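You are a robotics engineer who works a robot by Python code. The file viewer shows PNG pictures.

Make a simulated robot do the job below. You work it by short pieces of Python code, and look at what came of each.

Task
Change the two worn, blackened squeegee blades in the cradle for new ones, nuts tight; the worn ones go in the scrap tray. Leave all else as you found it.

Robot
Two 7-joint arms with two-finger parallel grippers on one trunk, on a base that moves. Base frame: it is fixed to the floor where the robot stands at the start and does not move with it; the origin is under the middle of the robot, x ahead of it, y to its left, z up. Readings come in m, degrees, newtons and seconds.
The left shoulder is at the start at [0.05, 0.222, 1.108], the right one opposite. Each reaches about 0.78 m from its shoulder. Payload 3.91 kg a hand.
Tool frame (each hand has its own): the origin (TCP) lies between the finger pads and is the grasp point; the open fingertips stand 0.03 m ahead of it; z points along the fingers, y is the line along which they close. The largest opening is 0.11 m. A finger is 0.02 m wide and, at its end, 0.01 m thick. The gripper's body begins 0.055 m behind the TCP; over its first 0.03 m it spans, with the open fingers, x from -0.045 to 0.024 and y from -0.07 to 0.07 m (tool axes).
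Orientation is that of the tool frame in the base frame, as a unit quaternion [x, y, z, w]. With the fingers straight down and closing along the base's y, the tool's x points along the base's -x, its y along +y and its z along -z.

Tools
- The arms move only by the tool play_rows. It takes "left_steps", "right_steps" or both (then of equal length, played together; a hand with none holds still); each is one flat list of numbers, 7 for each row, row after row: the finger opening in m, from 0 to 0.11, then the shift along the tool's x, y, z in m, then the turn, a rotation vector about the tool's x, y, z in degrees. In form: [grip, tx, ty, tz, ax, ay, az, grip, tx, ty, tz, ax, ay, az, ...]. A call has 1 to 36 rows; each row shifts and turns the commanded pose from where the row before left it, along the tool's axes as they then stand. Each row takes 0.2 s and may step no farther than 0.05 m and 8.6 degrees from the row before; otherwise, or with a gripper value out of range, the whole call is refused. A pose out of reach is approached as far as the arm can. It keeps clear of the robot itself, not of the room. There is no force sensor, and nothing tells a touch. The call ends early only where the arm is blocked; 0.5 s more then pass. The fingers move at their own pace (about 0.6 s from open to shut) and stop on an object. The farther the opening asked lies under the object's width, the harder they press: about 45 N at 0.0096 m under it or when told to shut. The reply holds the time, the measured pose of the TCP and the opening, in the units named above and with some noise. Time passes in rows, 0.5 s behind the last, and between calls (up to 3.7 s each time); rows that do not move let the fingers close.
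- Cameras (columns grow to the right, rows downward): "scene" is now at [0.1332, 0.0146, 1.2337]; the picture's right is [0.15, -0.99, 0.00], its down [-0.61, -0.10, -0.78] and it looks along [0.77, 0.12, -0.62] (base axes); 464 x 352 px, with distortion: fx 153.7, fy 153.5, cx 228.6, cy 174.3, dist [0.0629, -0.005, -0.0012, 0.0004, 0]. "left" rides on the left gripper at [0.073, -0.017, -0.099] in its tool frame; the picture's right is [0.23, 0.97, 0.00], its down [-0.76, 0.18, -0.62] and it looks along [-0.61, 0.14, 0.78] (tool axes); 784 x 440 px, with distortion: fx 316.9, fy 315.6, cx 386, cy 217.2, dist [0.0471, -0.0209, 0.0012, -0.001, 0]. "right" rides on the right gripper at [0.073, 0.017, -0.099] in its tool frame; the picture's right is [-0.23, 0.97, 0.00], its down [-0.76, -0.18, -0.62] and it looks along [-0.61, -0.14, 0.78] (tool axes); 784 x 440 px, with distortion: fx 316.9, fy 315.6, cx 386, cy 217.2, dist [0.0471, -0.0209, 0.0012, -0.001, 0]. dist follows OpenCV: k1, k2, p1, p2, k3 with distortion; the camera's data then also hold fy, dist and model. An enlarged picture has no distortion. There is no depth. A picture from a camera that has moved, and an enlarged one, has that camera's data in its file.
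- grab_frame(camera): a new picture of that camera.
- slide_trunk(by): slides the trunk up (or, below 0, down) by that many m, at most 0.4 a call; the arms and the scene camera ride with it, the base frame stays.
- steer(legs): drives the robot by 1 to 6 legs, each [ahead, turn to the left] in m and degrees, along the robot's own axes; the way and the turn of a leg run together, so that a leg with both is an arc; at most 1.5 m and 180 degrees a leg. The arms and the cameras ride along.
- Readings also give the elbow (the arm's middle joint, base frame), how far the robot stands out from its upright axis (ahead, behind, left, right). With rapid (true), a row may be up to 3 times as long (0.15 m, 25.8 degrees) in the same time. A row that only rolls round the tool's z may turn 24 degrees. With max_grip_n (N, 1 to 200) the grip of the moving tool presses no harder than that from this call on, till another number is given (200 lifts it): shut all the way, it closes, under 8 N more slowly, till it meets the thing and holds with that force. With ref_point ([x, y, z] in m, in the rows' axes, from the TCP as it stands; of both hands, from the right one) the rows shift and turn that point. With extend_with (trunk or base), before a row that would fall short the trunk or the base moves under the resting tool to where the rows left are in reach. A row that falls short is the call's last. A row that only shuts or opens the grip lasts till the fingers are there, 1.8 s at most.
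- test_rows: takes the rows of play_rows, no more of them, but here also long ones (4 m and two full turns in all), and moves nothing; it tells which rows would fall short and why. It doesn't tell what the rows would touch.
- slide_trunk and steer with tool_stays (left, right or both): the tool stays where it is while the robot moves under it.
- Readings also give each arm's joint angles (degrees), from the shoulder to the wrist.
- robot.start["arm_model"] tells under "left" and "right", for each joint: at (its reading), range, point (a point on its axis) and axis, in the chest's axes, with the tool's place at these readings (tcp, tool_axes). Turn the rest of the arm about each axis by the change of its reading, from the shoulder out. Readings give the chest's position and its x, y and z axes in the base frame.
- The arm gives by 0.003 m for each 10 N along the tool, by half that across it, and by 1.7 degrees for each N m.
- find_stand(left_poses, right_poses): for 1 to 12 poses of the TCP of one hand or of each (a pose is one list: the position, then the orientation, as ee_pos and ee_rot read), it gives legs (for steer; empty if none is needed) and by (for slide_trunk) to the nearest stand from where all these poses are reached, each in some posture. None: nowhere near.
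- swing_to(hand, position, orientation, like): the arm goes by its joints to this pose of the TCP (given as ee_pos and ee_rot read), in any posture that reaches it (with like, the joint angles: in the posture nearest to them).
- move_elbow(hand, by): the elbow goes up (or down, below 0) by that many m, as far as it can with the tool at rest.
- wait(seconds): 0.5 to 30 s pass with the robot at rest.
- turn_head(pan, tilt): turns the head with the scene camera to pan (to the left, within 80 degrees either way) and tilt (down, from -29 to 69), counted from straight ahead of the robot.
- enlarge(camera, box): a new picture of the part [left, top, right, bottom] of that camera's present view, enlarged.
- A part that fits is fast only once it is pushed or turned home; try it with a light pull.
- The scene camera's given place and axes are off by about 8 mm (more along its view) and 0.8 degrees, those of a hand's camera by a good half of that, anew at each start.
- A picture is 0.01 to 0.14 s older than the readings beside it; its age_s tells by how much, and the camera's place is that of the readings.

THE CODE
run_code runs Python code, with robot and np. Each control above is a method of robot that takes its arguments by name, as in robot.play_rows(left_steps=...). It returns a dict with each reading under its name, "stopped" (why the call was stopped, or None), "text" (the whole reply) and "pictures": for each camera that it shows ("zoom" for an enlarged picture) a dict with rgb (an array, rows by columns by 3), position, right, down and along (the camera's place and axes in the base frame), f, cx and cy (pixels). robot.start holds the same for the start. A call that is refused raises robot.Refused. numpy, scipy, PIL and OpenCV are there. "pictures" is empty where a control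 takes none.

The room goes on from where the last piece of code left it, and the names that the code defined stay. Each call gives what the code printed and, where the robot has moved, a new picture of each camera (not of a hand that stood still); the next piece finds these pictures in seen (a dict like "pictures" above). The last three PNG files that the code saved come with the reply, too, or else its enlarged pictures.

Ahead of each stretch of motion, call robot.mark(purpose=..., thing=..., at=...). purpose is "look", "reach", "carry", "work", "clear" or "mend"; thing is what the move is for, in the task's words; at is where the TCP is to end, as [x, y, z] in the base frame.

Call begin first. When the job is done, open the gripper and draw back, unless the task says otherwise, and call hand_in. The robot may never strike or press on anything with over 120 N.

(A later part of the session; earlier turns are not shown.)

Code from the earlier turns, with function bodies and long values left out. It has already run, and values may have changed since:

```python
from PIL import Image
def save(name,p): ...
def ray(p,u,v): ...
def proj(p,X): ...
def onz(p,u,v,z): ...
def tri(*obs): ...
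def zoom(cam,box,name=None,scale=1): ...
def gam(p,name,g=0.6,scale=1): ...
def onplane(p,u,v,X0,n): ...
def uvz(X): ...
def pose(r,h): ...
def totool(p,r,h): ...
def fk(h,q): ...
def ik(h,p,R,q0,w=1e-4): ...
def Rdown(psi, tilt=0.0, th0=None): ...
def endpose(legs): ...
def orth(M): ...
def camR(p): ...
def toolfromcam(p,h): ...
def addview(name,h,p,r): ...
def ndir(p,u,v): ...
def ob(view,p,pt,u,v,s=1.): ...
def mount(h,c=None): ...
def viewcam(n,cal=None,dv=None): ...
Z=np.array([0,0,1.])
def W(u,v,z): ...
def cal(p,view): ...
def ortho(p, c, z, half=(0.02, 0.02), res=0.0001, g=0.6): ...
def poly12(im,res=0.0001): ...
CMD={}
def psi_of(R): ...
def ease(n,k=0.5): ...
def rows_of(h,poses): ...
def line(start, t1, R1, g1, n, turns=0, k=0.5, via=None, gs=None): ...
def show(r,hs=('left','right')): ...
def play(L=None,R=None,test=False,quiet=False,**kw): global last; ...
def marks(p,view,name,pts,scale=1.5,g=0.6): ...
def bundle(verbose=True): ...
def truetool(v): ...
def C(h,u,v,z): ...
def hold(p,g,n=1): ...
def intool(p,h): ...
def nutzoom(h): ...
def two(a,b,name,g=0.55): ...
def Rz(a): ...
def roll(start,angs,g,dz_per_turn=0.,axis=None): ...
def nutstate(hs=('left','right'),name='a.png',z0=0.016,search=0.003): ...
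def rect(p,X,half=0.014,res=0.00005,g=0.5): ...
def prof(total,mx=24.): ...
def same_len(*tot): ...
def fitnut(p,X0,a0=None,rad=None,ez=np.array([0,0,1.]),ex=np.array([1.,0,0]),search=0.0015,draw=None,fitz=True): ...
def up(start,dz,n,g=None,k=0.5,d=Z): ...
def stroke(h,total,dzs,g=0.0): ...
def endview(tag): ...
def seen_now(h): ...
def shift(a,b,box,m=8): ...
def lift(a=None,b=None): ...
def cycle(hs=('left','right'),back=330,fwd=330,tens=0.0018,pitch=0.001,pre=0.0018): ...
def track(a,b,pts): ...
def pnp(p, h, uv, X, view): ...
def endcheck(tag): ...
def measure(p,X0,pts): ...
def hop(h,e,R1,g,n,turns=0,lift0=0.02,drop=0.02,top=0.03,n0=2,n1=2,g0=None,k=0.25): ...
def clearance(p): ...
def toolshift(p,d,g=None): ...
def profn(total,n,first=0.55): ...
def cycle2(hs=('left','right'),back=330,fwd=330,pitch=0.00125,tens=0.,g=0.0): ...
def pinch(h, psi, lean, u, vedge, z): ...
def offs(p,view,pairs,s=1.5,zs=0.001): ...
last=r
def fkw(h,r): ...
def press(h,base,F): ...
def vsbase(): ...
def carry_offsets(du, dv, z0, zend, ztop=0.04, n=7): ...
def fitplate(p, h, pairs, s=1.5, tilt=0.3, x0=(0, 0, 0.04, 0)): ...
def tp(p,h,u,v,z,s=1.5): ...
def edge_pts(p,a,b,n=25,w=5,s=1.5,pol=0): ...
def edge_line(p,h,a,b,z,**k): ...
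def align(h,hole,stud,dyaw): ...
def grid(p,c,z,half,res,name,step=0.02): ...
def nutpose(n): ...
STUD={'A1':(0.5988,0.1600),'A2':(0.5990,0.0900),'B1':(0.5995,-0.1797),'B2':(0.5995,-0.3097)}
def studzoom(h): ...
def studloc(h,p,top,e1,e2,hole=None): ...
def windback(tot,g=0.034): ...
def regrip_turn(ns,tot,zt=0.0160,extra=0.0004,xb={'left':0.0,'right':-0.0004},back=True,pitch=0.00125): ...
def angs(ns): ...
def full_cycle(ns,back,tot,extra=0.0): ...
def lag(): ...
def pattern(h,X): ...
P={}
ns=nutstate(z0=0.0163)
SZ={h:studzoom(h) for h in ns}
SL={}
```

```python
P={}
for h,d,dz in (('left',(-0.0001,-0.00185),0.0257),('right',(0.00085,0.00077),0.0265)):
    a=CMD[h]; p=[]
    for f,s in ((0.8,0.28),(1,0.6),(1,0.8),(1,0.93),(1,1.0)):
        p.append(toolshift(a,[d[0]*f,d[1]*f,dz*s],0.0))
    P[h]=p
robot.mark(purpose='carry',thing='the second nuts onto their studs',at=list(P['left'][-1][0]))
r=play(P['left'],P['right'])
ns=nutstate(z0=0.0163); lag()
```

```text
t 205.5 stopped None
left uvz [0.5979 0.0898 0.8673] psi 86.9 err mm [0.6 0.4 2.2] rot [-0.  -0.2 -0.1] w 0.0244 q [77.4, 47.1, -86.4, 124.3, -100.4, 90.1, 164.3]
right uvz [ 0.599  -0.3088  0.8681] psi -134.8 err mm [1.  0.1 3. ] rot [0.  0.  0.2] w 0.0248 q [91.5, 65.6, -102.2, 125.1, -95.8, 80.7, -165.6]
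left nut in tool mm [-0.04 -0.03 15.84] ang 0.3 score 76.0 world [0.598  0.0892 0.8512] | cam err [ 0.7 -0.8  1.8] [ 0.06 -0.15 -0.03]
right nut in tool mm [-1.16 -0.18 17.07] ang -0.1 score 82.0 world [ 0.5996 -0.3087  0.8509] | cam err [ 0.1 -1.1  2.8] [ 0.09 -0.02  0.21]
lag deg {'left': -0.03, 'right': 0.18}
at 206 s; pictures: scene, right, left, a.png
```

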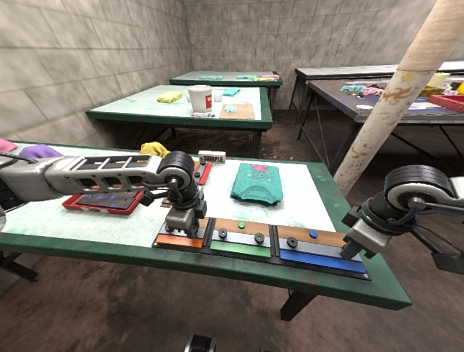

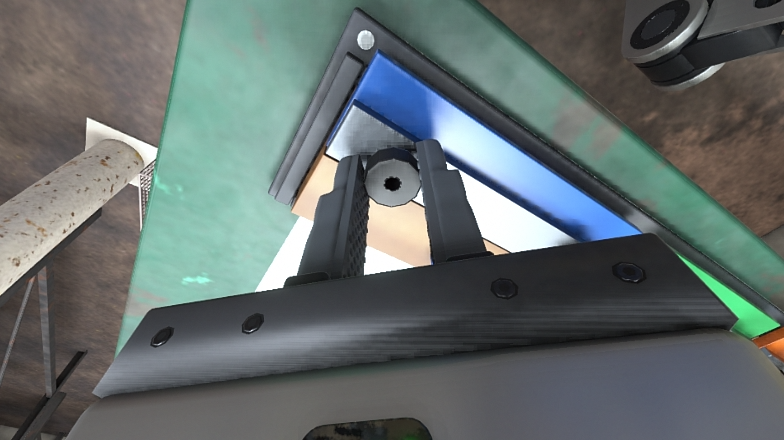

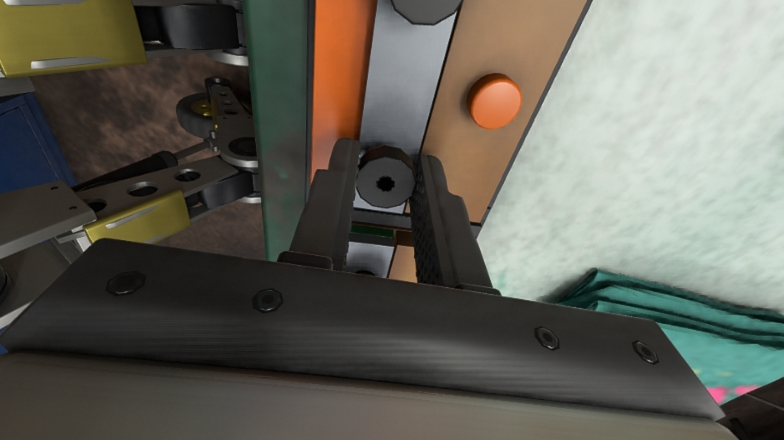

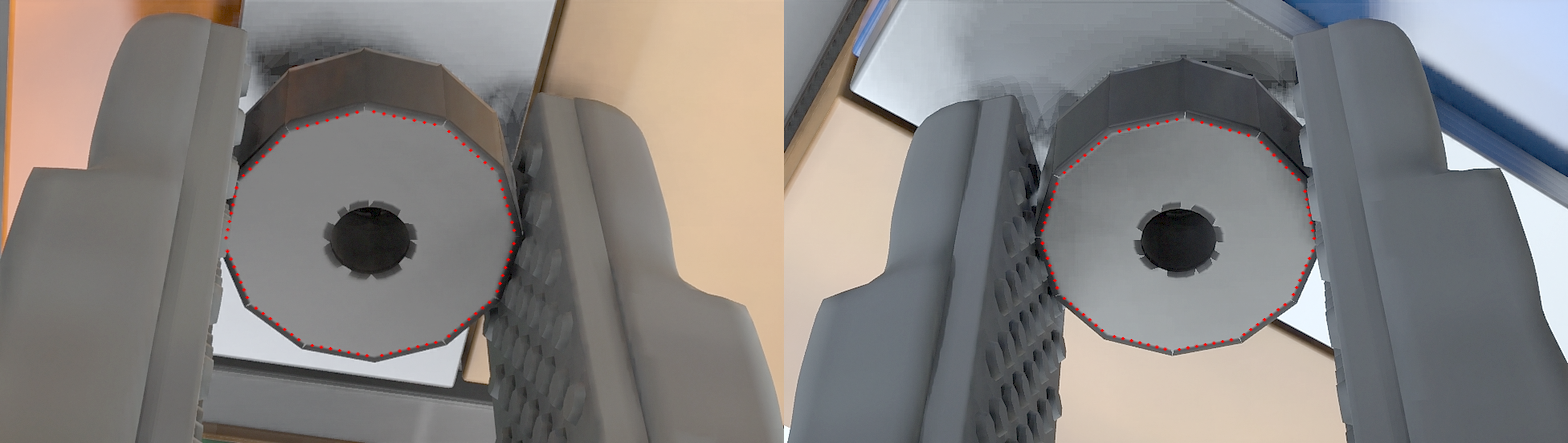

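```python
P={}
for h,x,tot in (('left',0.0,330.),('right',-0.0007,330.)):
    a=CMD[h]; ax=a[0]+a[1]@np.array([x,0,0]); pr=profn(-tot,15); q=roll(a,pr,0.0,0.00125,axis=ax)
    P[h]=[(t-Z*0.0008*min(1,(i+1)/2),R,g) for i,(t,R,g) in enumerate(q)]
robot.mark(purpose='work',thing='screw on the second nuts',at=list(P['left'][-1][0]))
r=play(P['left'],P['right'],rapid=True)
ns=nutstate(z0=0.0163); lag()
Image.fromarray(np.hstack([pattern(h,ns[h][0]) for h in ns]).astype(np.uint8)).save('c.png')
```

```text
t 208.9 stopped None
left uvz [0.5974 0.0885 0.8672] psi 117.0 err mm [ 0.  -0.9  4. ] rot [-0.1 -0.2 -0. ] w 0.0244 q [88.6, 46.6, -99.5, 124.2, -96.9, 81.8, -164.5]
right uvz [ 0.5989 -0.3092  0.8667] psi -105.1 err mm [ 0.6 -0.1  3.5] rot [ 0.   0.  -0.1] w 0.0248 q [84.1, 65.7, -94.3, 124.8, -97.5, 83.5, 164.3]
left nut in tool mm [ 0.06 -0.07 15.66] ang 0.1 score 76.0 world [0.5976 0.0882 0.8507] | cam err [ 0.7 -1.5  2.4] [ 0.01 -0.2  -0.09]
right nut in tool mm [-1.1  -0.18 17.02] ang -0.1 score 82.0 world [ 0.5994 -0.3087  0.85  ] | cam err [ 0.7 -1.1  4.2] [-0.07  0.12 -0.15]
lag deg {'left': -0.05, 'right': -0.09}
at 209 s; pictures: scene, right, left, a.png, c.png
```

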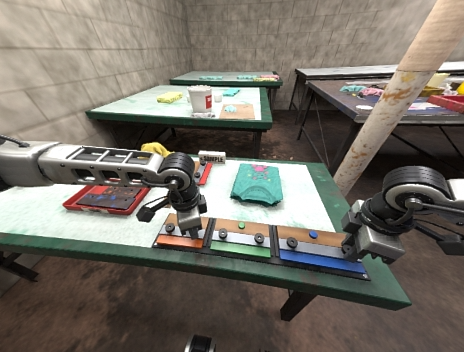

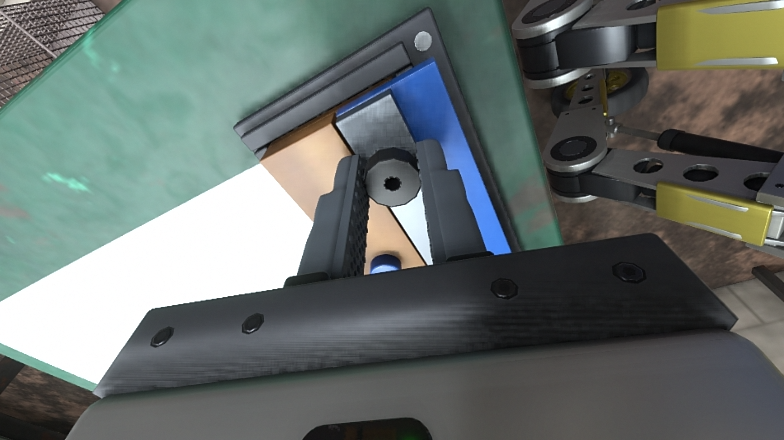

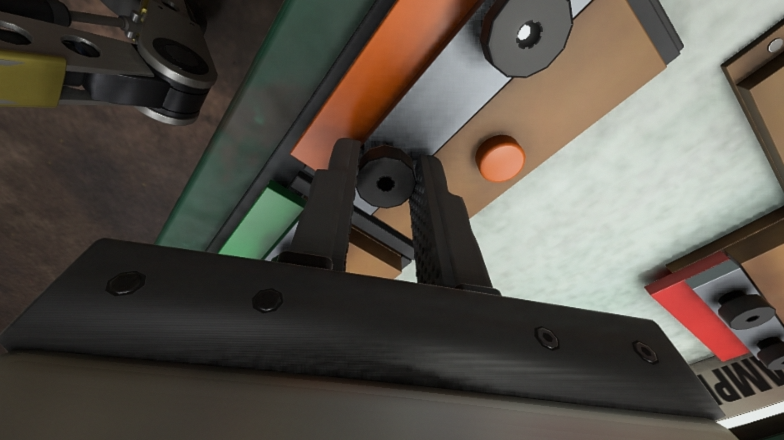

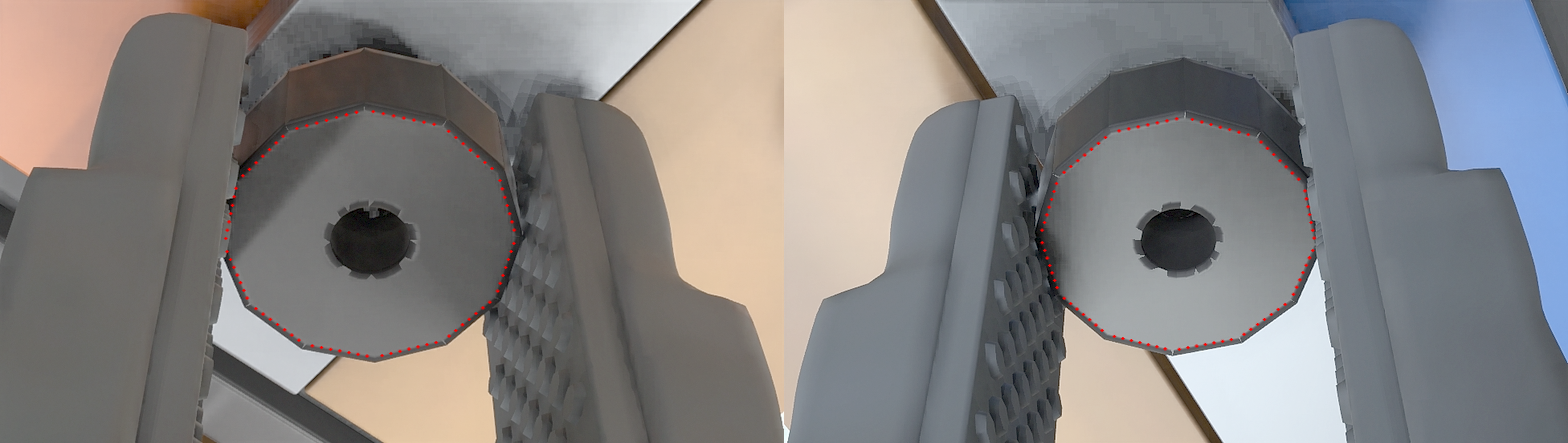

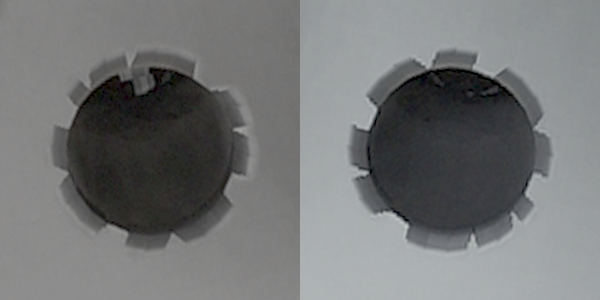

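```python
r=windback({'left':330.,'right':330.})
ns=nutstate(z0=0.015)
Image.fromarray(np.hstack([pattern(h,ns[h][0]) for h in ns]).astype(np.uint8)).save('c.png')
```

```text
t 212.8 stopped None
left uvz [0.5957 0.0881 0.866 ] psi 87.2 err mm [-1.7 -1.3  2.8] rot [ 0.1 -0.1  0.2] w 0.0335 q [76.3, 46.8, -86.2, 124.3, -101.3, 90.2, 164.8]
right uvz [ 0.5998 -0.3098  0.8658] psi -134.7 err mm [ 1.5 -0.7  2.6] rot [0.2 0.2 0.3] w 0.0337 q [91.0, 65.4, -102.6, 124.7, -96.1, 80.1, -165.9]
left nut in tool mm [ 0.76  0.9  15.11] ang 0.8 score 82.0 world [0.597  0.0889 0.8508] | cam err [-0.9 -1.1  2.7] [ 0.05 -0.08  0.34]
right nut in tool mm [-1.22  0.23 15.5 ] ang 0.3 score 82.0 world [ 0.6002 -0.3091  0.8497] | cam err [ 0.9 -1.4  1.4] [0.14 0.19 0.37]
at 213 s; pictures: scene, right, left, a.png, c.png
```

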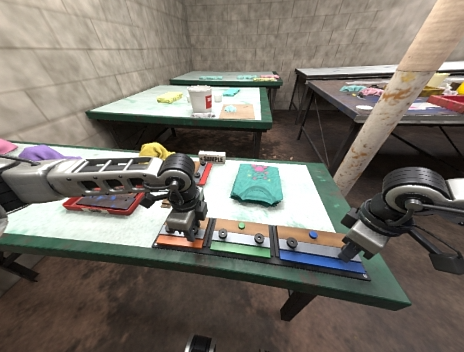

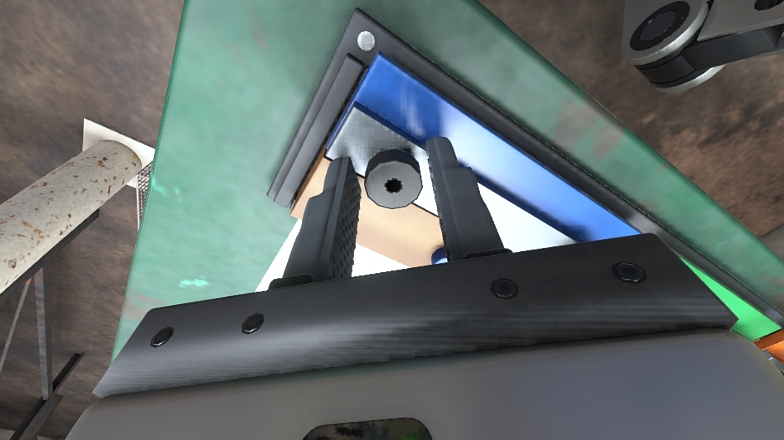

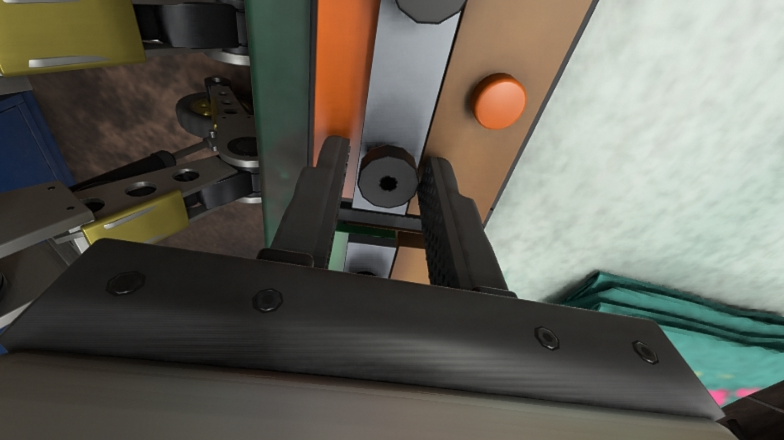

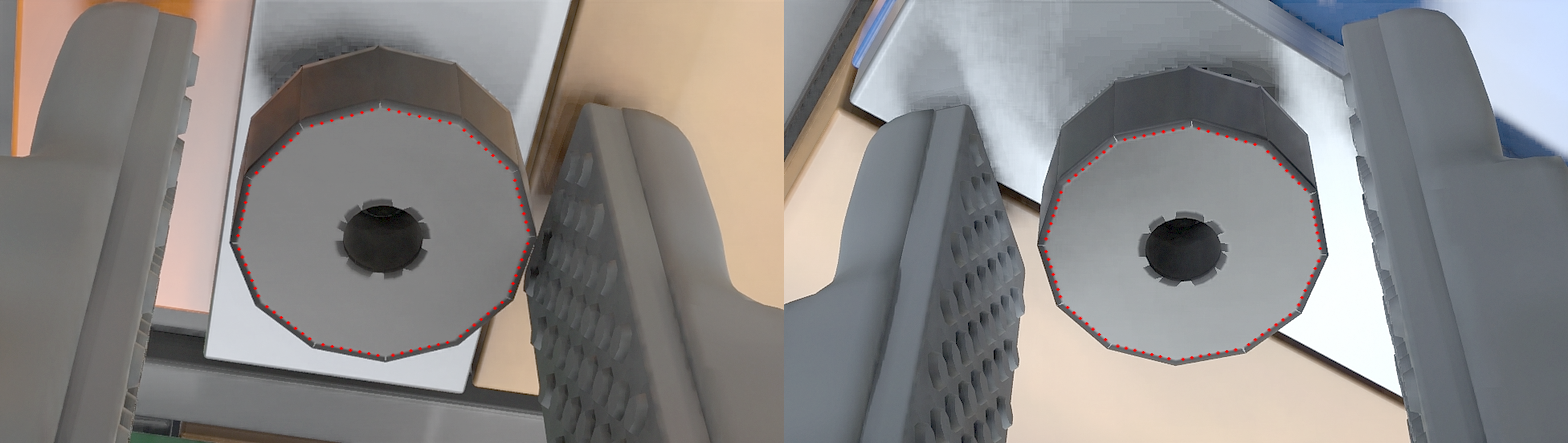

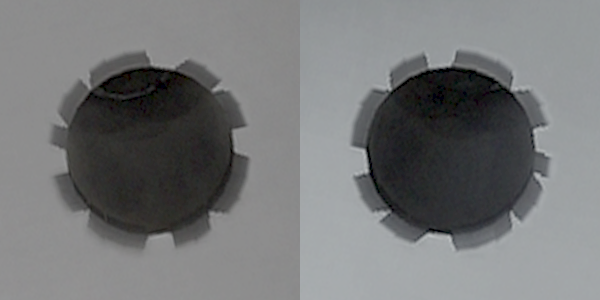

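```python
r=regrip_turn(ns,{'left':330.,'right':330.},zt=0.0155)
ns=nutstate(z0=0.0155); lag()
Image.fromarray(np.hstack([pattern(h,ns[h][0]) for h in ns]).astype(np.uint8)).save('c.png')
```

```text
t 216.7 stopped None
left uvz [0.5989 0.0898 0.8641] psi 117.0 err mm [ 0.9 -0.1  2.1] rot [-0.1 -0.1 -0. ] w 0.0238 q [88.9, 46.4, -99.9, 124.1, -96.7, 81.6, -164.5]
right uvz [ 0.5982 -0.3098  0.8658] psi -104.9 err mm [-0.4 -1.2  4.2] rot [-0.1  0.2  0.1] w 0.0238 q [85.6, 65.6, -96.1, 124.8, -97.3, 83.0, 164.5]
left nut in tool mm [ 0.5  -0.07 14.72] ang 0.9 score 68.0 world [0.598  0.0898 0.8492] | cam err [-0.3 -1.   1.8] [ 0.2   0.06 -0.12]
right nut in tool mm [-0.95 -0.16 15.45] ang 1.1 score 68.0 world [ 0.5989 -0.3089  0.8499] | cam err [ 0.3 -1.1  3.4] [-0.09  0.16  0.06]
lag deg {'left': -0.09, 'right': 0.01}
at 217 s; pictures: scene, right, left, a.png, c.png
```

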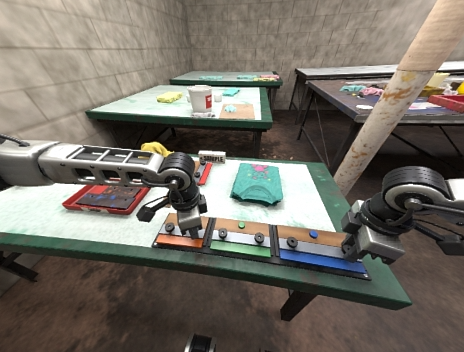

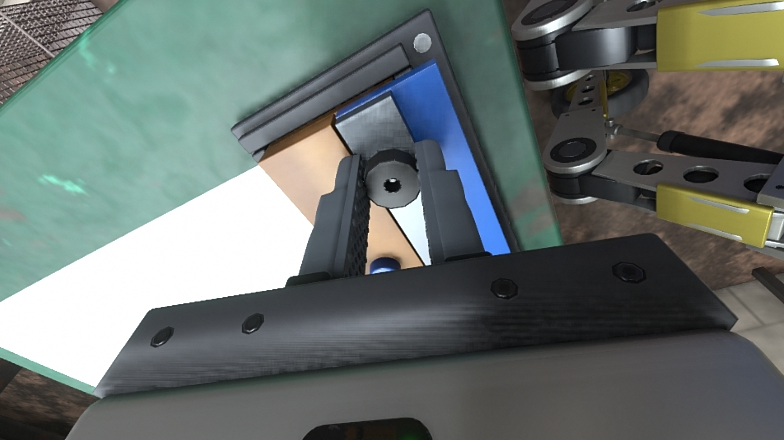

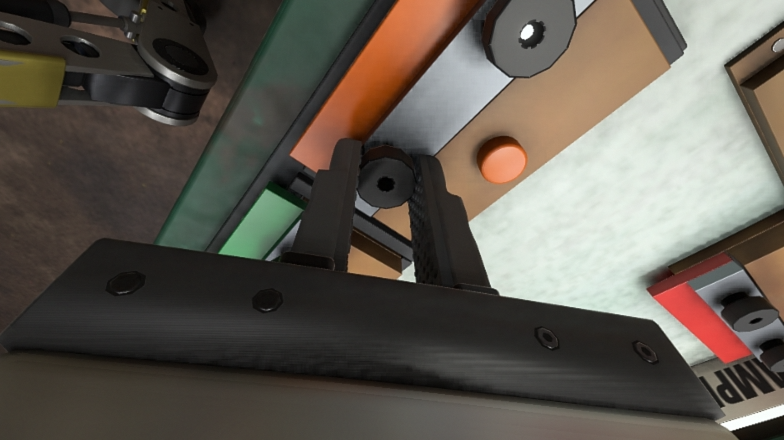

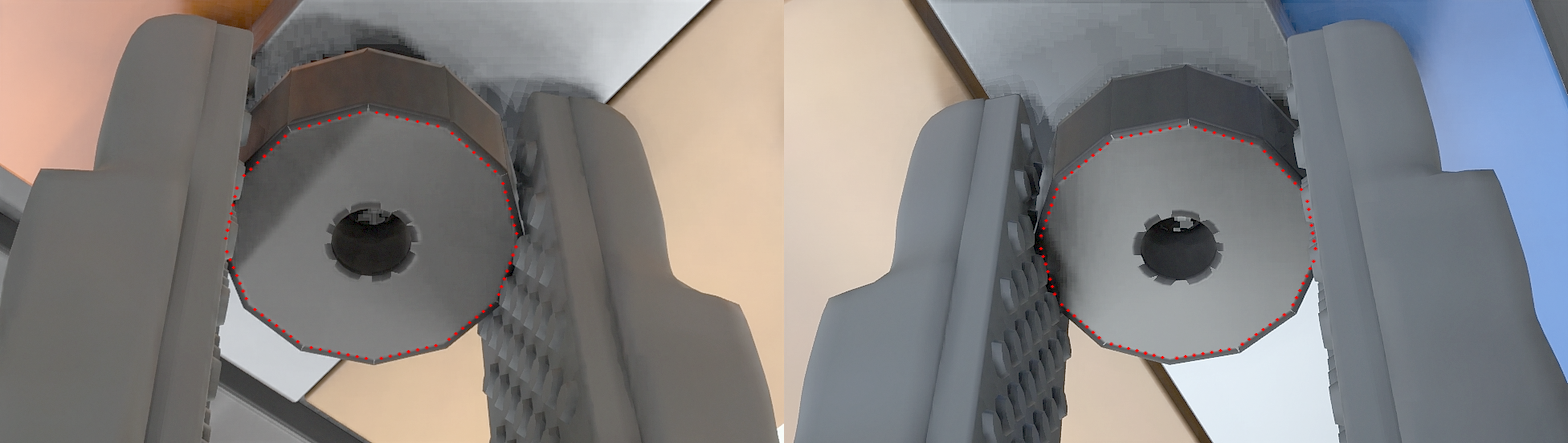

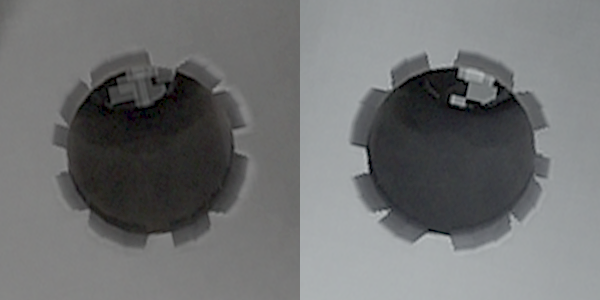

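```python
r=full_cycle(ns,{'left':330.,'right':330.},{'left':330.,'right':330.})
ns=nutstate(z0=0.0152); lag()
Image.fromarray(np.hstack([pattern(h,ns[h][0]) for h in ns]).astype(np.uint8)).save('c.png')
```

```text
t 224.0 stopped None
left uvz [0.5971 0.0906 0.8621] psi 117.0 err mm [-0.9  0.7  1.3] rot [ 0.1 -0.1  0. ] w 0.0238 q [89.2, 46.5, -100.8, 124.0, -97.0, 80.9, -164.4]
right uvz [ 0.5986 -0.3095  0.8621] psi -104.9 err mm [-0.1 -0.8  1.6] rot [ 0.1 -0.1  0.1] w 0.0238 q [83.9, 65.8, -95.0, 125.0, -98.2, 82.7, 164.3]
left nut in tool mm [ 0.08 -0.08 14.36] ang -0.8 score 71.0 world [0.5972 0.0899 0.8477] | cam err [-0.6 -0.8  1.2] [ 0.07 -0.01 -0.02]
right nut in tool mm [-0.18 -0.19 14.47] ang -0.5 score 67.0 world [ 0.5991 -0.3095  0.848 ] | cam err [ 0.4 -1.2  2.4] [-0.01  0.02  0.18]
lag deg {'left': 0.04, 'right': 0.15}
at 224 s; pictures: scene, a.png, c.png
```

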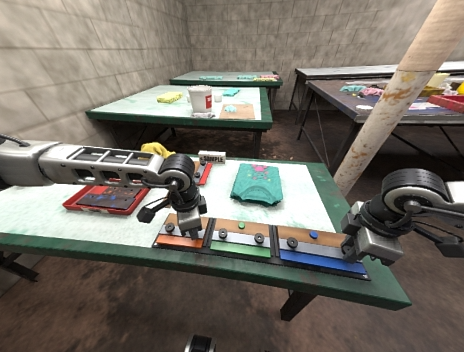

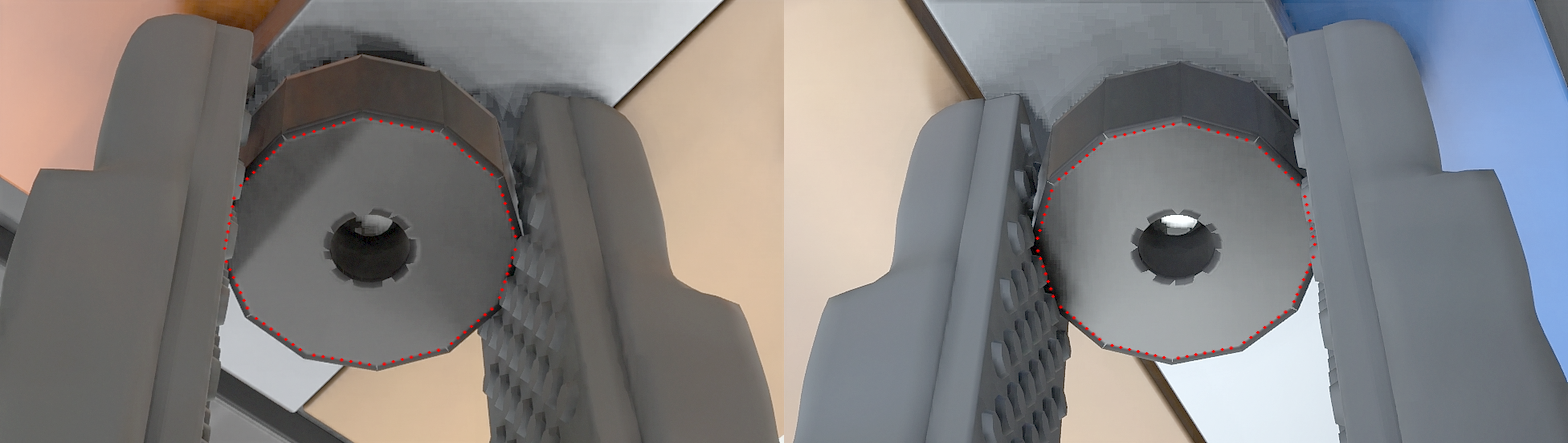

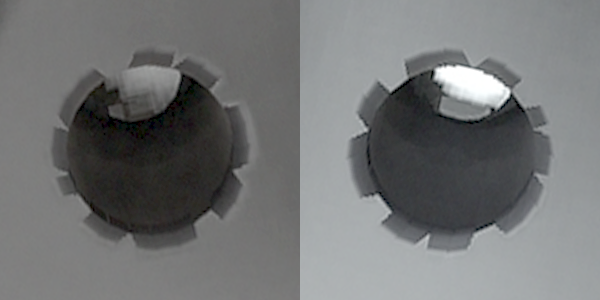

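```python
P={}
for h in ('left','right'):
    p=hold(CMD[h],0.034); q=roll(p[-1],profn(217.5,10),0.034); p+=[(t+Z*0.001*(i+1)/len(q),R,g) for i,(t,R,g) in enumerate(q)]
    p+=hold(p[-1],0.0); p+=roll(p[-1],[-13,-24,-24,-24,-24,-22,-12,-7],0.0,0.00125); P[h]=p
robot.mark(purpose='work',thing='tighten the second nuts',at=list(P['left'][-1][0]))
r=play(P['left'],P['right'],rapid=True)
ns=nutstate(z0=0.0155); lag()
patA={h:pattern(h,ns[h][0]) for h in ns}
Image.fromarray(np.hstack([patA[h] for h in ns]).astype(np.uint8)).save('c.png')
```

```text
t 228.8 stopped None
left uvz [0.5972 0.0909 0.8626] psi -174.0 err mm [-0.8  1.   1.3] rot [0.1 0.1 1.5] w 0.0234 q [86.1, 46.8, -97.1, 123.9, -97.9, 83.3, -95.9]
right uvz [ 0.5996 -0.3085  0.863 ] psi -36.2 err mm [0.9 0.1 2.1] rot [-0.3 -0.   1.3] w 0.023 q [86.1, 65.6, -97.3, 125.0, -97.7, 82.2, 95.8]
left nut in tool mm [-0.04 -0.05 15.44] ang 4.9 score 68.0 world [0.5976 0.0901 0.847 ] | cam err [-0.1 -0.6  0.9] [0.03 0.   1.48]
right nut in tool mm [ 0.02 -0.12 15.22] ang 4.5 score 56.0 world [ 0.5993 -0.3094  0.8484] | cam err [ 0.1 -1.7  3.3] [-0.21 -0.07  1.45]
lag deg {'left': 1.52, 'right': 1.4}
at 229 s; pictures: scene, right, left, a.png, c.png
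```

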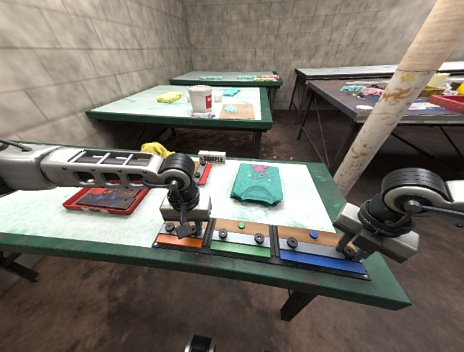

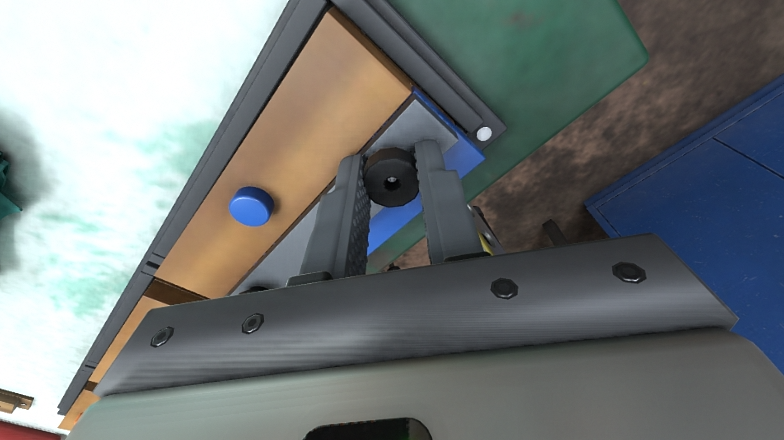

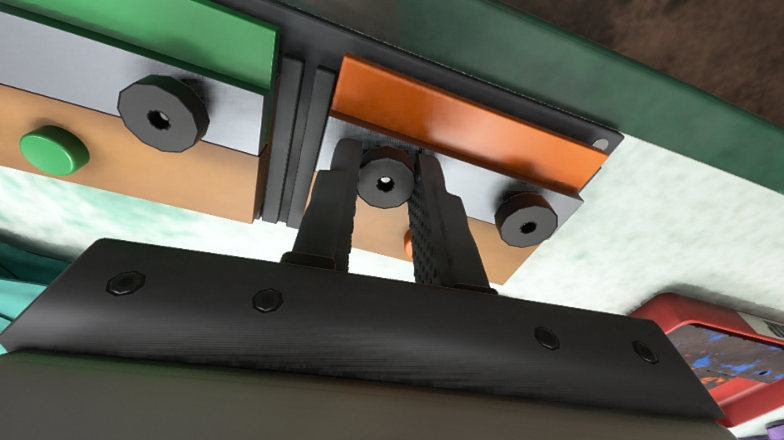

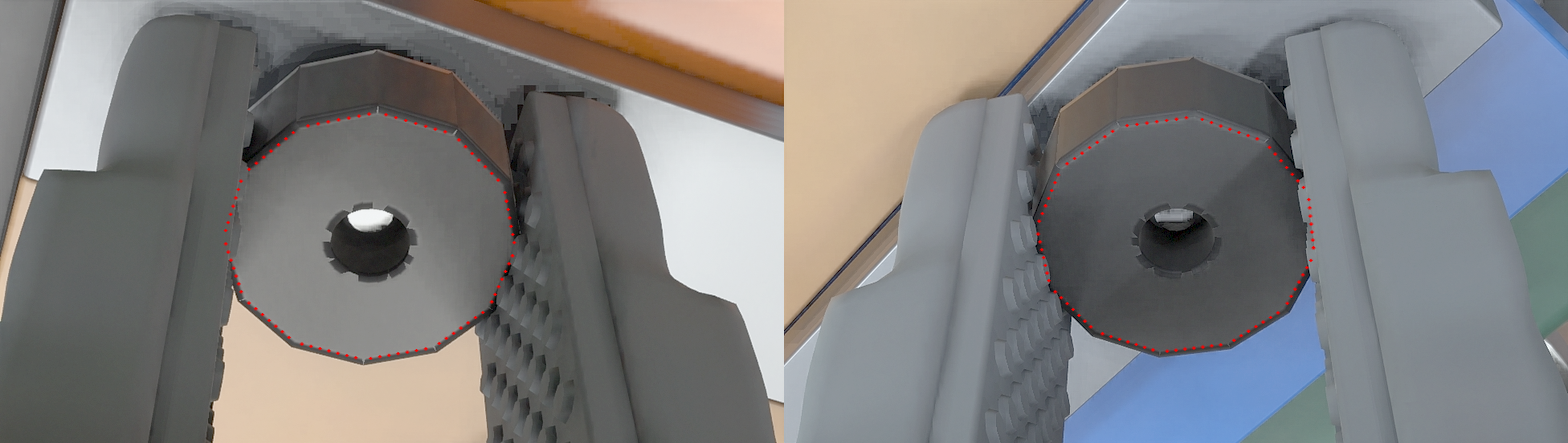

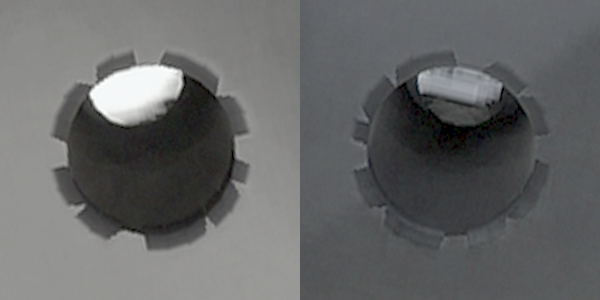

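```python
r=play(roll(CMD['left'],[-7,-7,-6],0.0,0.00125),roll(CMD['right'],[-7,-7,-6],0.0,0.00125),rapid=True)
lag(); ns=nutstate(name='b.png',z0=0.0155)
patB={h:pattern(h,ns[h][0]) for h in ns}
Image.fromarray(np.vstack([np.hstack([patA[h],patB[h]]) for h in ns]).astype(np.uint8)).save('c.png')
```

```text
t 229.7 stopped None
left uvz [0.5968 0.091  0.8624] psi 165.6 err mm [-1.2  1.1  1.1] rot [ 0.3 -0.2  1.1] w 0.0246 q [88.1, 46.6, -99.1, 124.1, -97.2, 82.3, -115.8]
right uvz [ 0.5998 -0.3099  0.8628] psi -56.7 err mm [ 1.2 -1.3  1.9] rot [0.2 0.1 0.8] w 0.0248 q [85.2, 65.7, -95.9, 124.7, -97.2, 82.7, 115.9]
lag deg {'left': 1.18, 'right': 0.8}
left nut in tool mm [-0.64  0.03 15.44] ang -8.1 score 78.0 world [0.5977 0.0898 0.8466] | cam err [-0.7 -1.3  0.4] [ 0.27 -0.11  1.21]
right nut in tool mm [-0.8  -0.11 15.2 ] ang -10.7 score 76.0 world [ 0.5992 -0.3096  0.8478] | cam err [ 0.8 -2.3  2.3] [0.03 0.25 0.84]
at 230 s; pictures: scene, right, left, b.png, c.png
```

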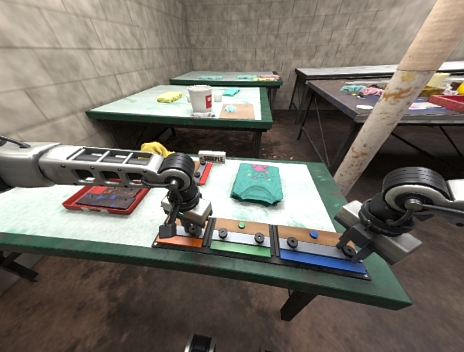

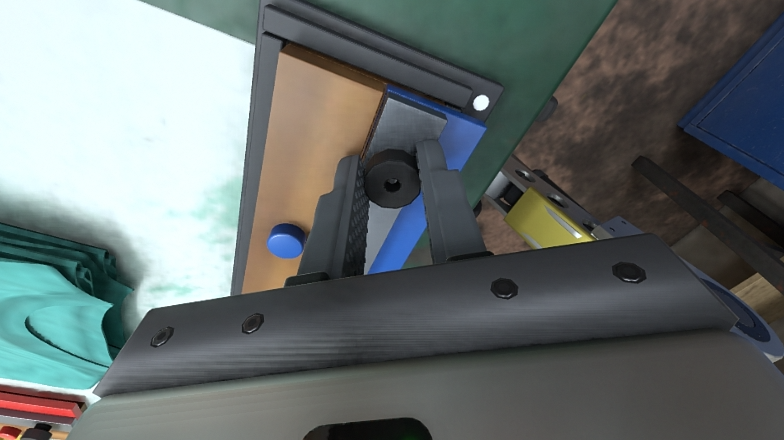

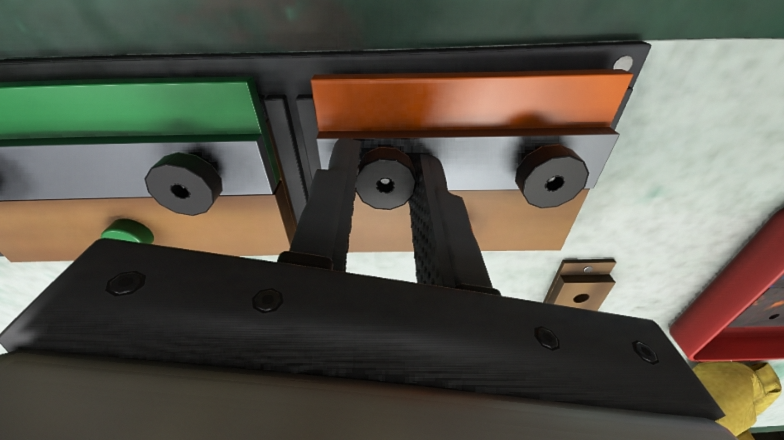

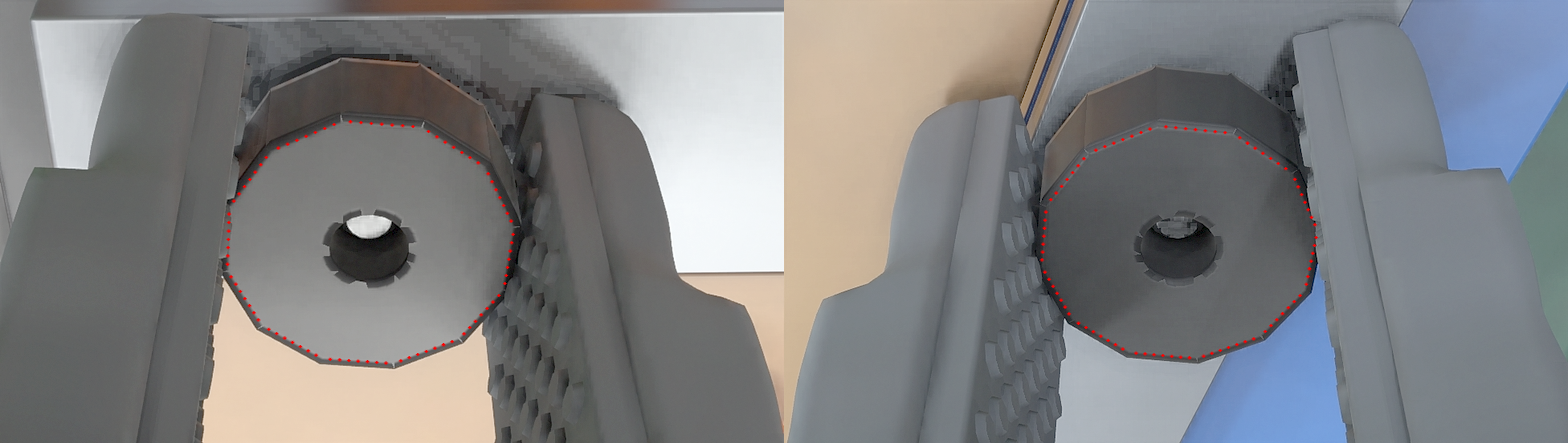

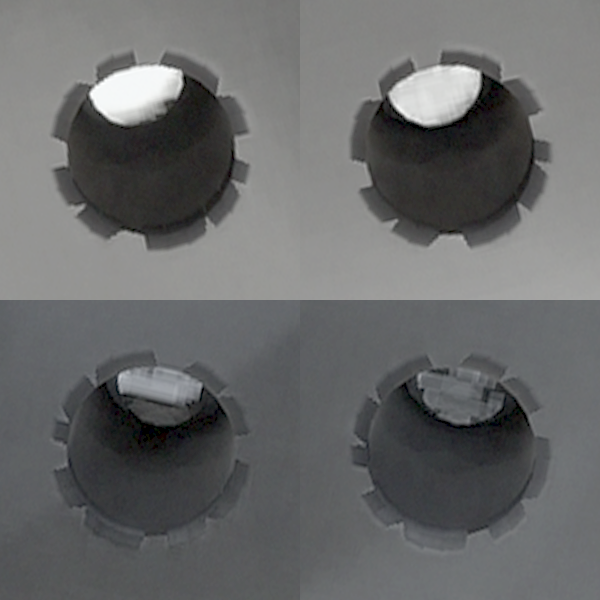

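```python
P={}
for h,e in (('left',(0.56,0.20,1.02)),('right',(0.56,-0.35,1.02))):
    a=CMD[h]; p=hold(a,0.04); b=p[-1]
    p+=line(b,C(h,*e),b[1],0.04,7,k=0.5,via=[b[0]+Z*0.07,b[0]+Z*0.12]); P[h]=p
    print(np.array([uvz(q[0]) for q in p]).round(4), np.linalg.norm(np.array(rows_of(h,p)).reshape(-1,7)[:,1:4],axis=1).max())
t=play(P['left'],P['right'],test=True)
if 'every row is in reach' in t['text']:
    robot.mark(purpose='clear',thing='the tightened nuts',at=list(P['left'][-1][0]))
    r=play(P['left'],P['right'])
    for nm,box in (('a.png',[145,195,275,275]),('b.png',[260,205,385,295]),('c.png',[55,160,165,230])):
        zoom('scene',box,nm,2)
```

```text
[[0.598  0.0899 0.8613]
 [0.598  0.09   0.8815]
 [0.5975 0.0914 0.9086]
 [0.5954 0.0975 0.9379]
 [0.5903 0.1123 0.9654]
 [0.5815 0.1376 0.9886]
 [0.5704 0.17   1.0062]
 [0.5602 0.1994 1.0173]] 0.03848430122953388
[[ 0.5987 -0.3086  0.8609]
 [ 0.5986 -0.3087  0.8811]
 [ 0.5981 -0.3092  0.9083]
 [ 0.596  -0.3114  0.9376]
 [ 0.5907 -0.3169  0.9652]
 [ 0.5817 -0.3263  0.9887]
 [ 0.5702 -0.3383  1.0066]
 [ 0.5597 -0.3492  1.0181]] 0.029448579309576634
every row is in reach
t 232.0 stopped None
left uvz [0.5586 0.1984 1.0198] psi 164.6 err mm [-1.6 -1.   2.5] rot [ 0.1 -0.2  0.1] w 0.0405 q [104.2, 71.4, -82.2, 131.5, -72.5, 102.6, -132.8]
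right uvz [ 0.5607 -0.3494  1.021 ] psi -57.1 err mm [ 1.  -0.2  2.9] rot [ 0.2 -0.3  0.4] w 0.0395 q [102.6, 76.4, -80.7, 129.2, -73.8, 104.2, 111.9]
at 232 s; pictures: scene, right, left, a.png, b.png, c.png
```

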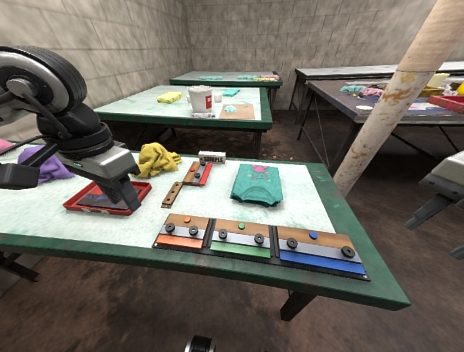

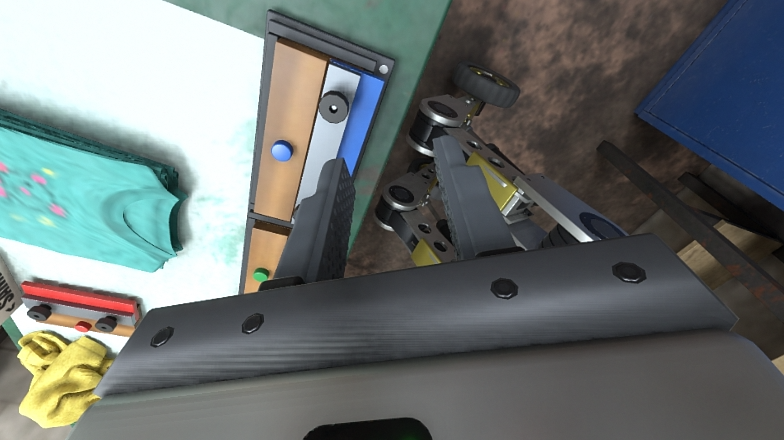

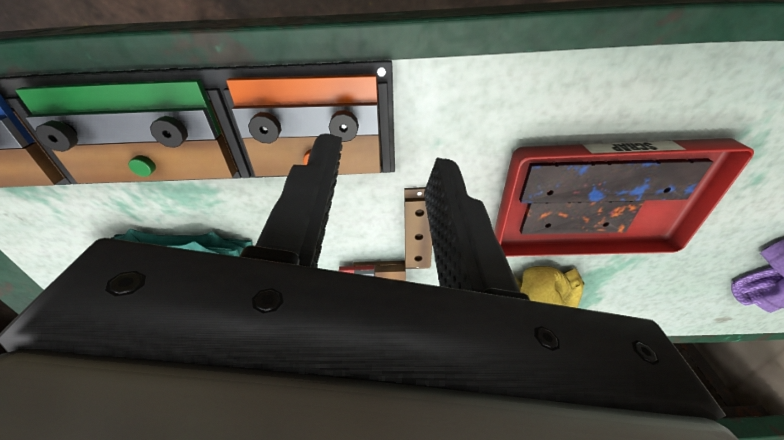

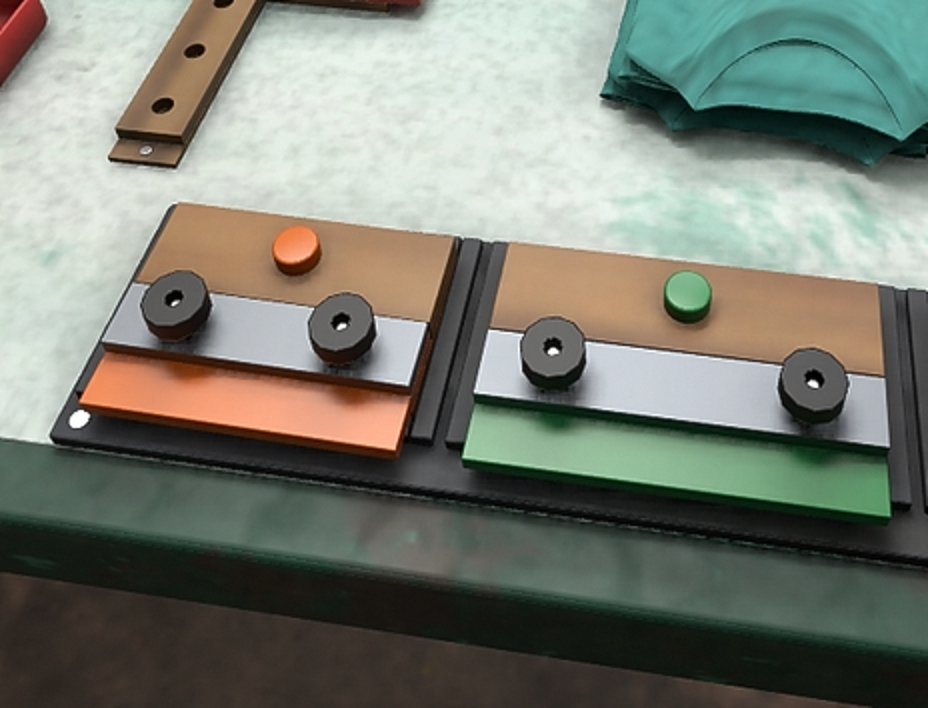

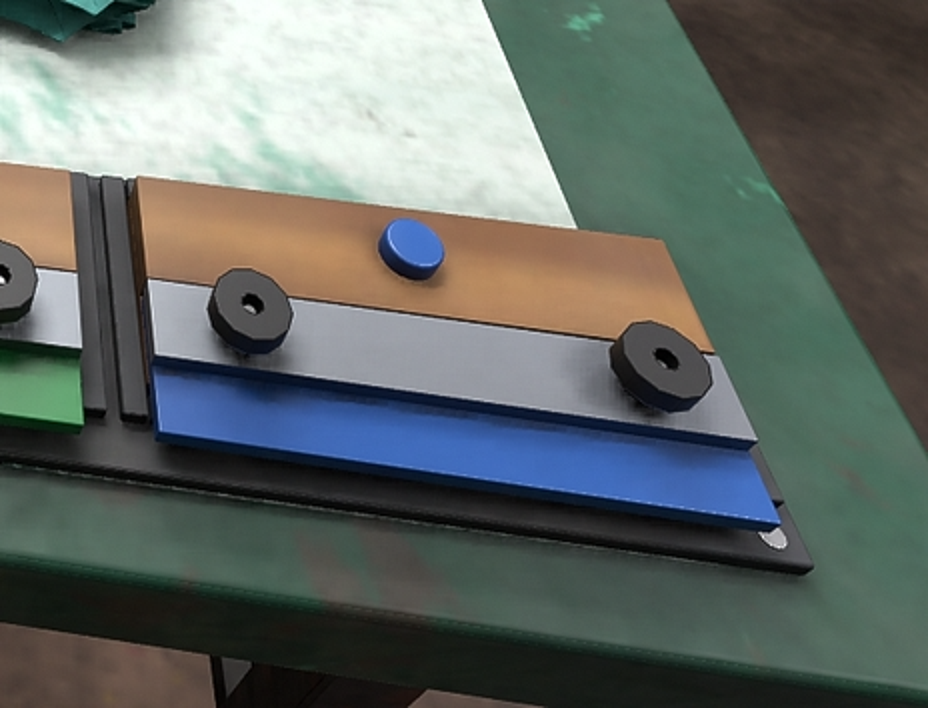

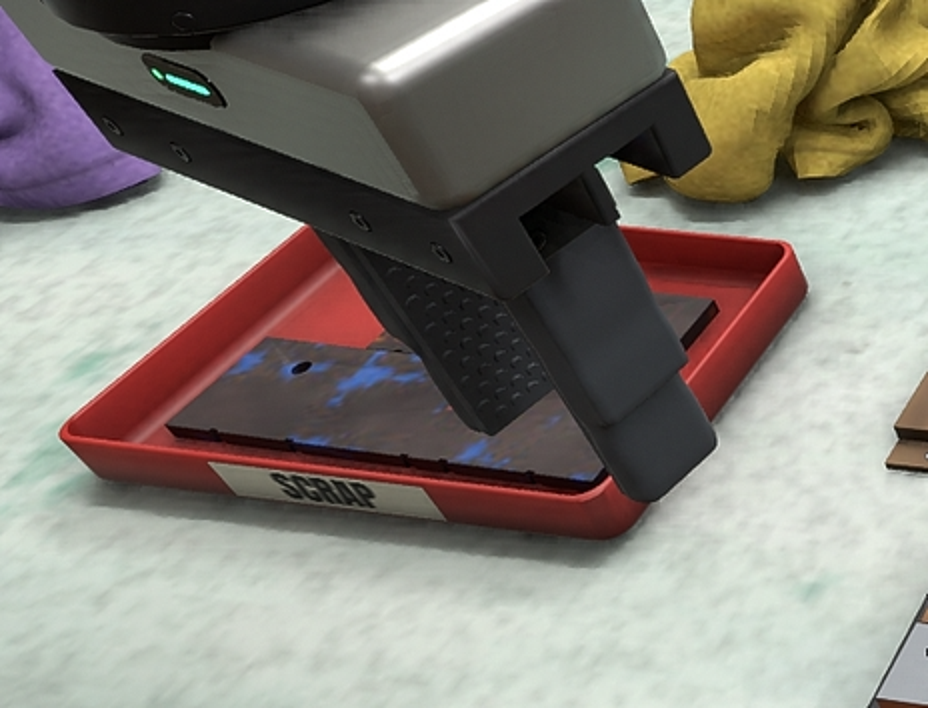

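```python
zoom('left',[480,110,780,280],'a.png',1.3)
zoom('left',[0,50,410,200],'b.png',1.5)
Image.fromarray(robot.start['pictures']['scene']['rgb']).resize((928,704),Image.BICUBIC).save('c.png')
```

```text
at 232 s; pictures: a.png, b.png, c.png
```

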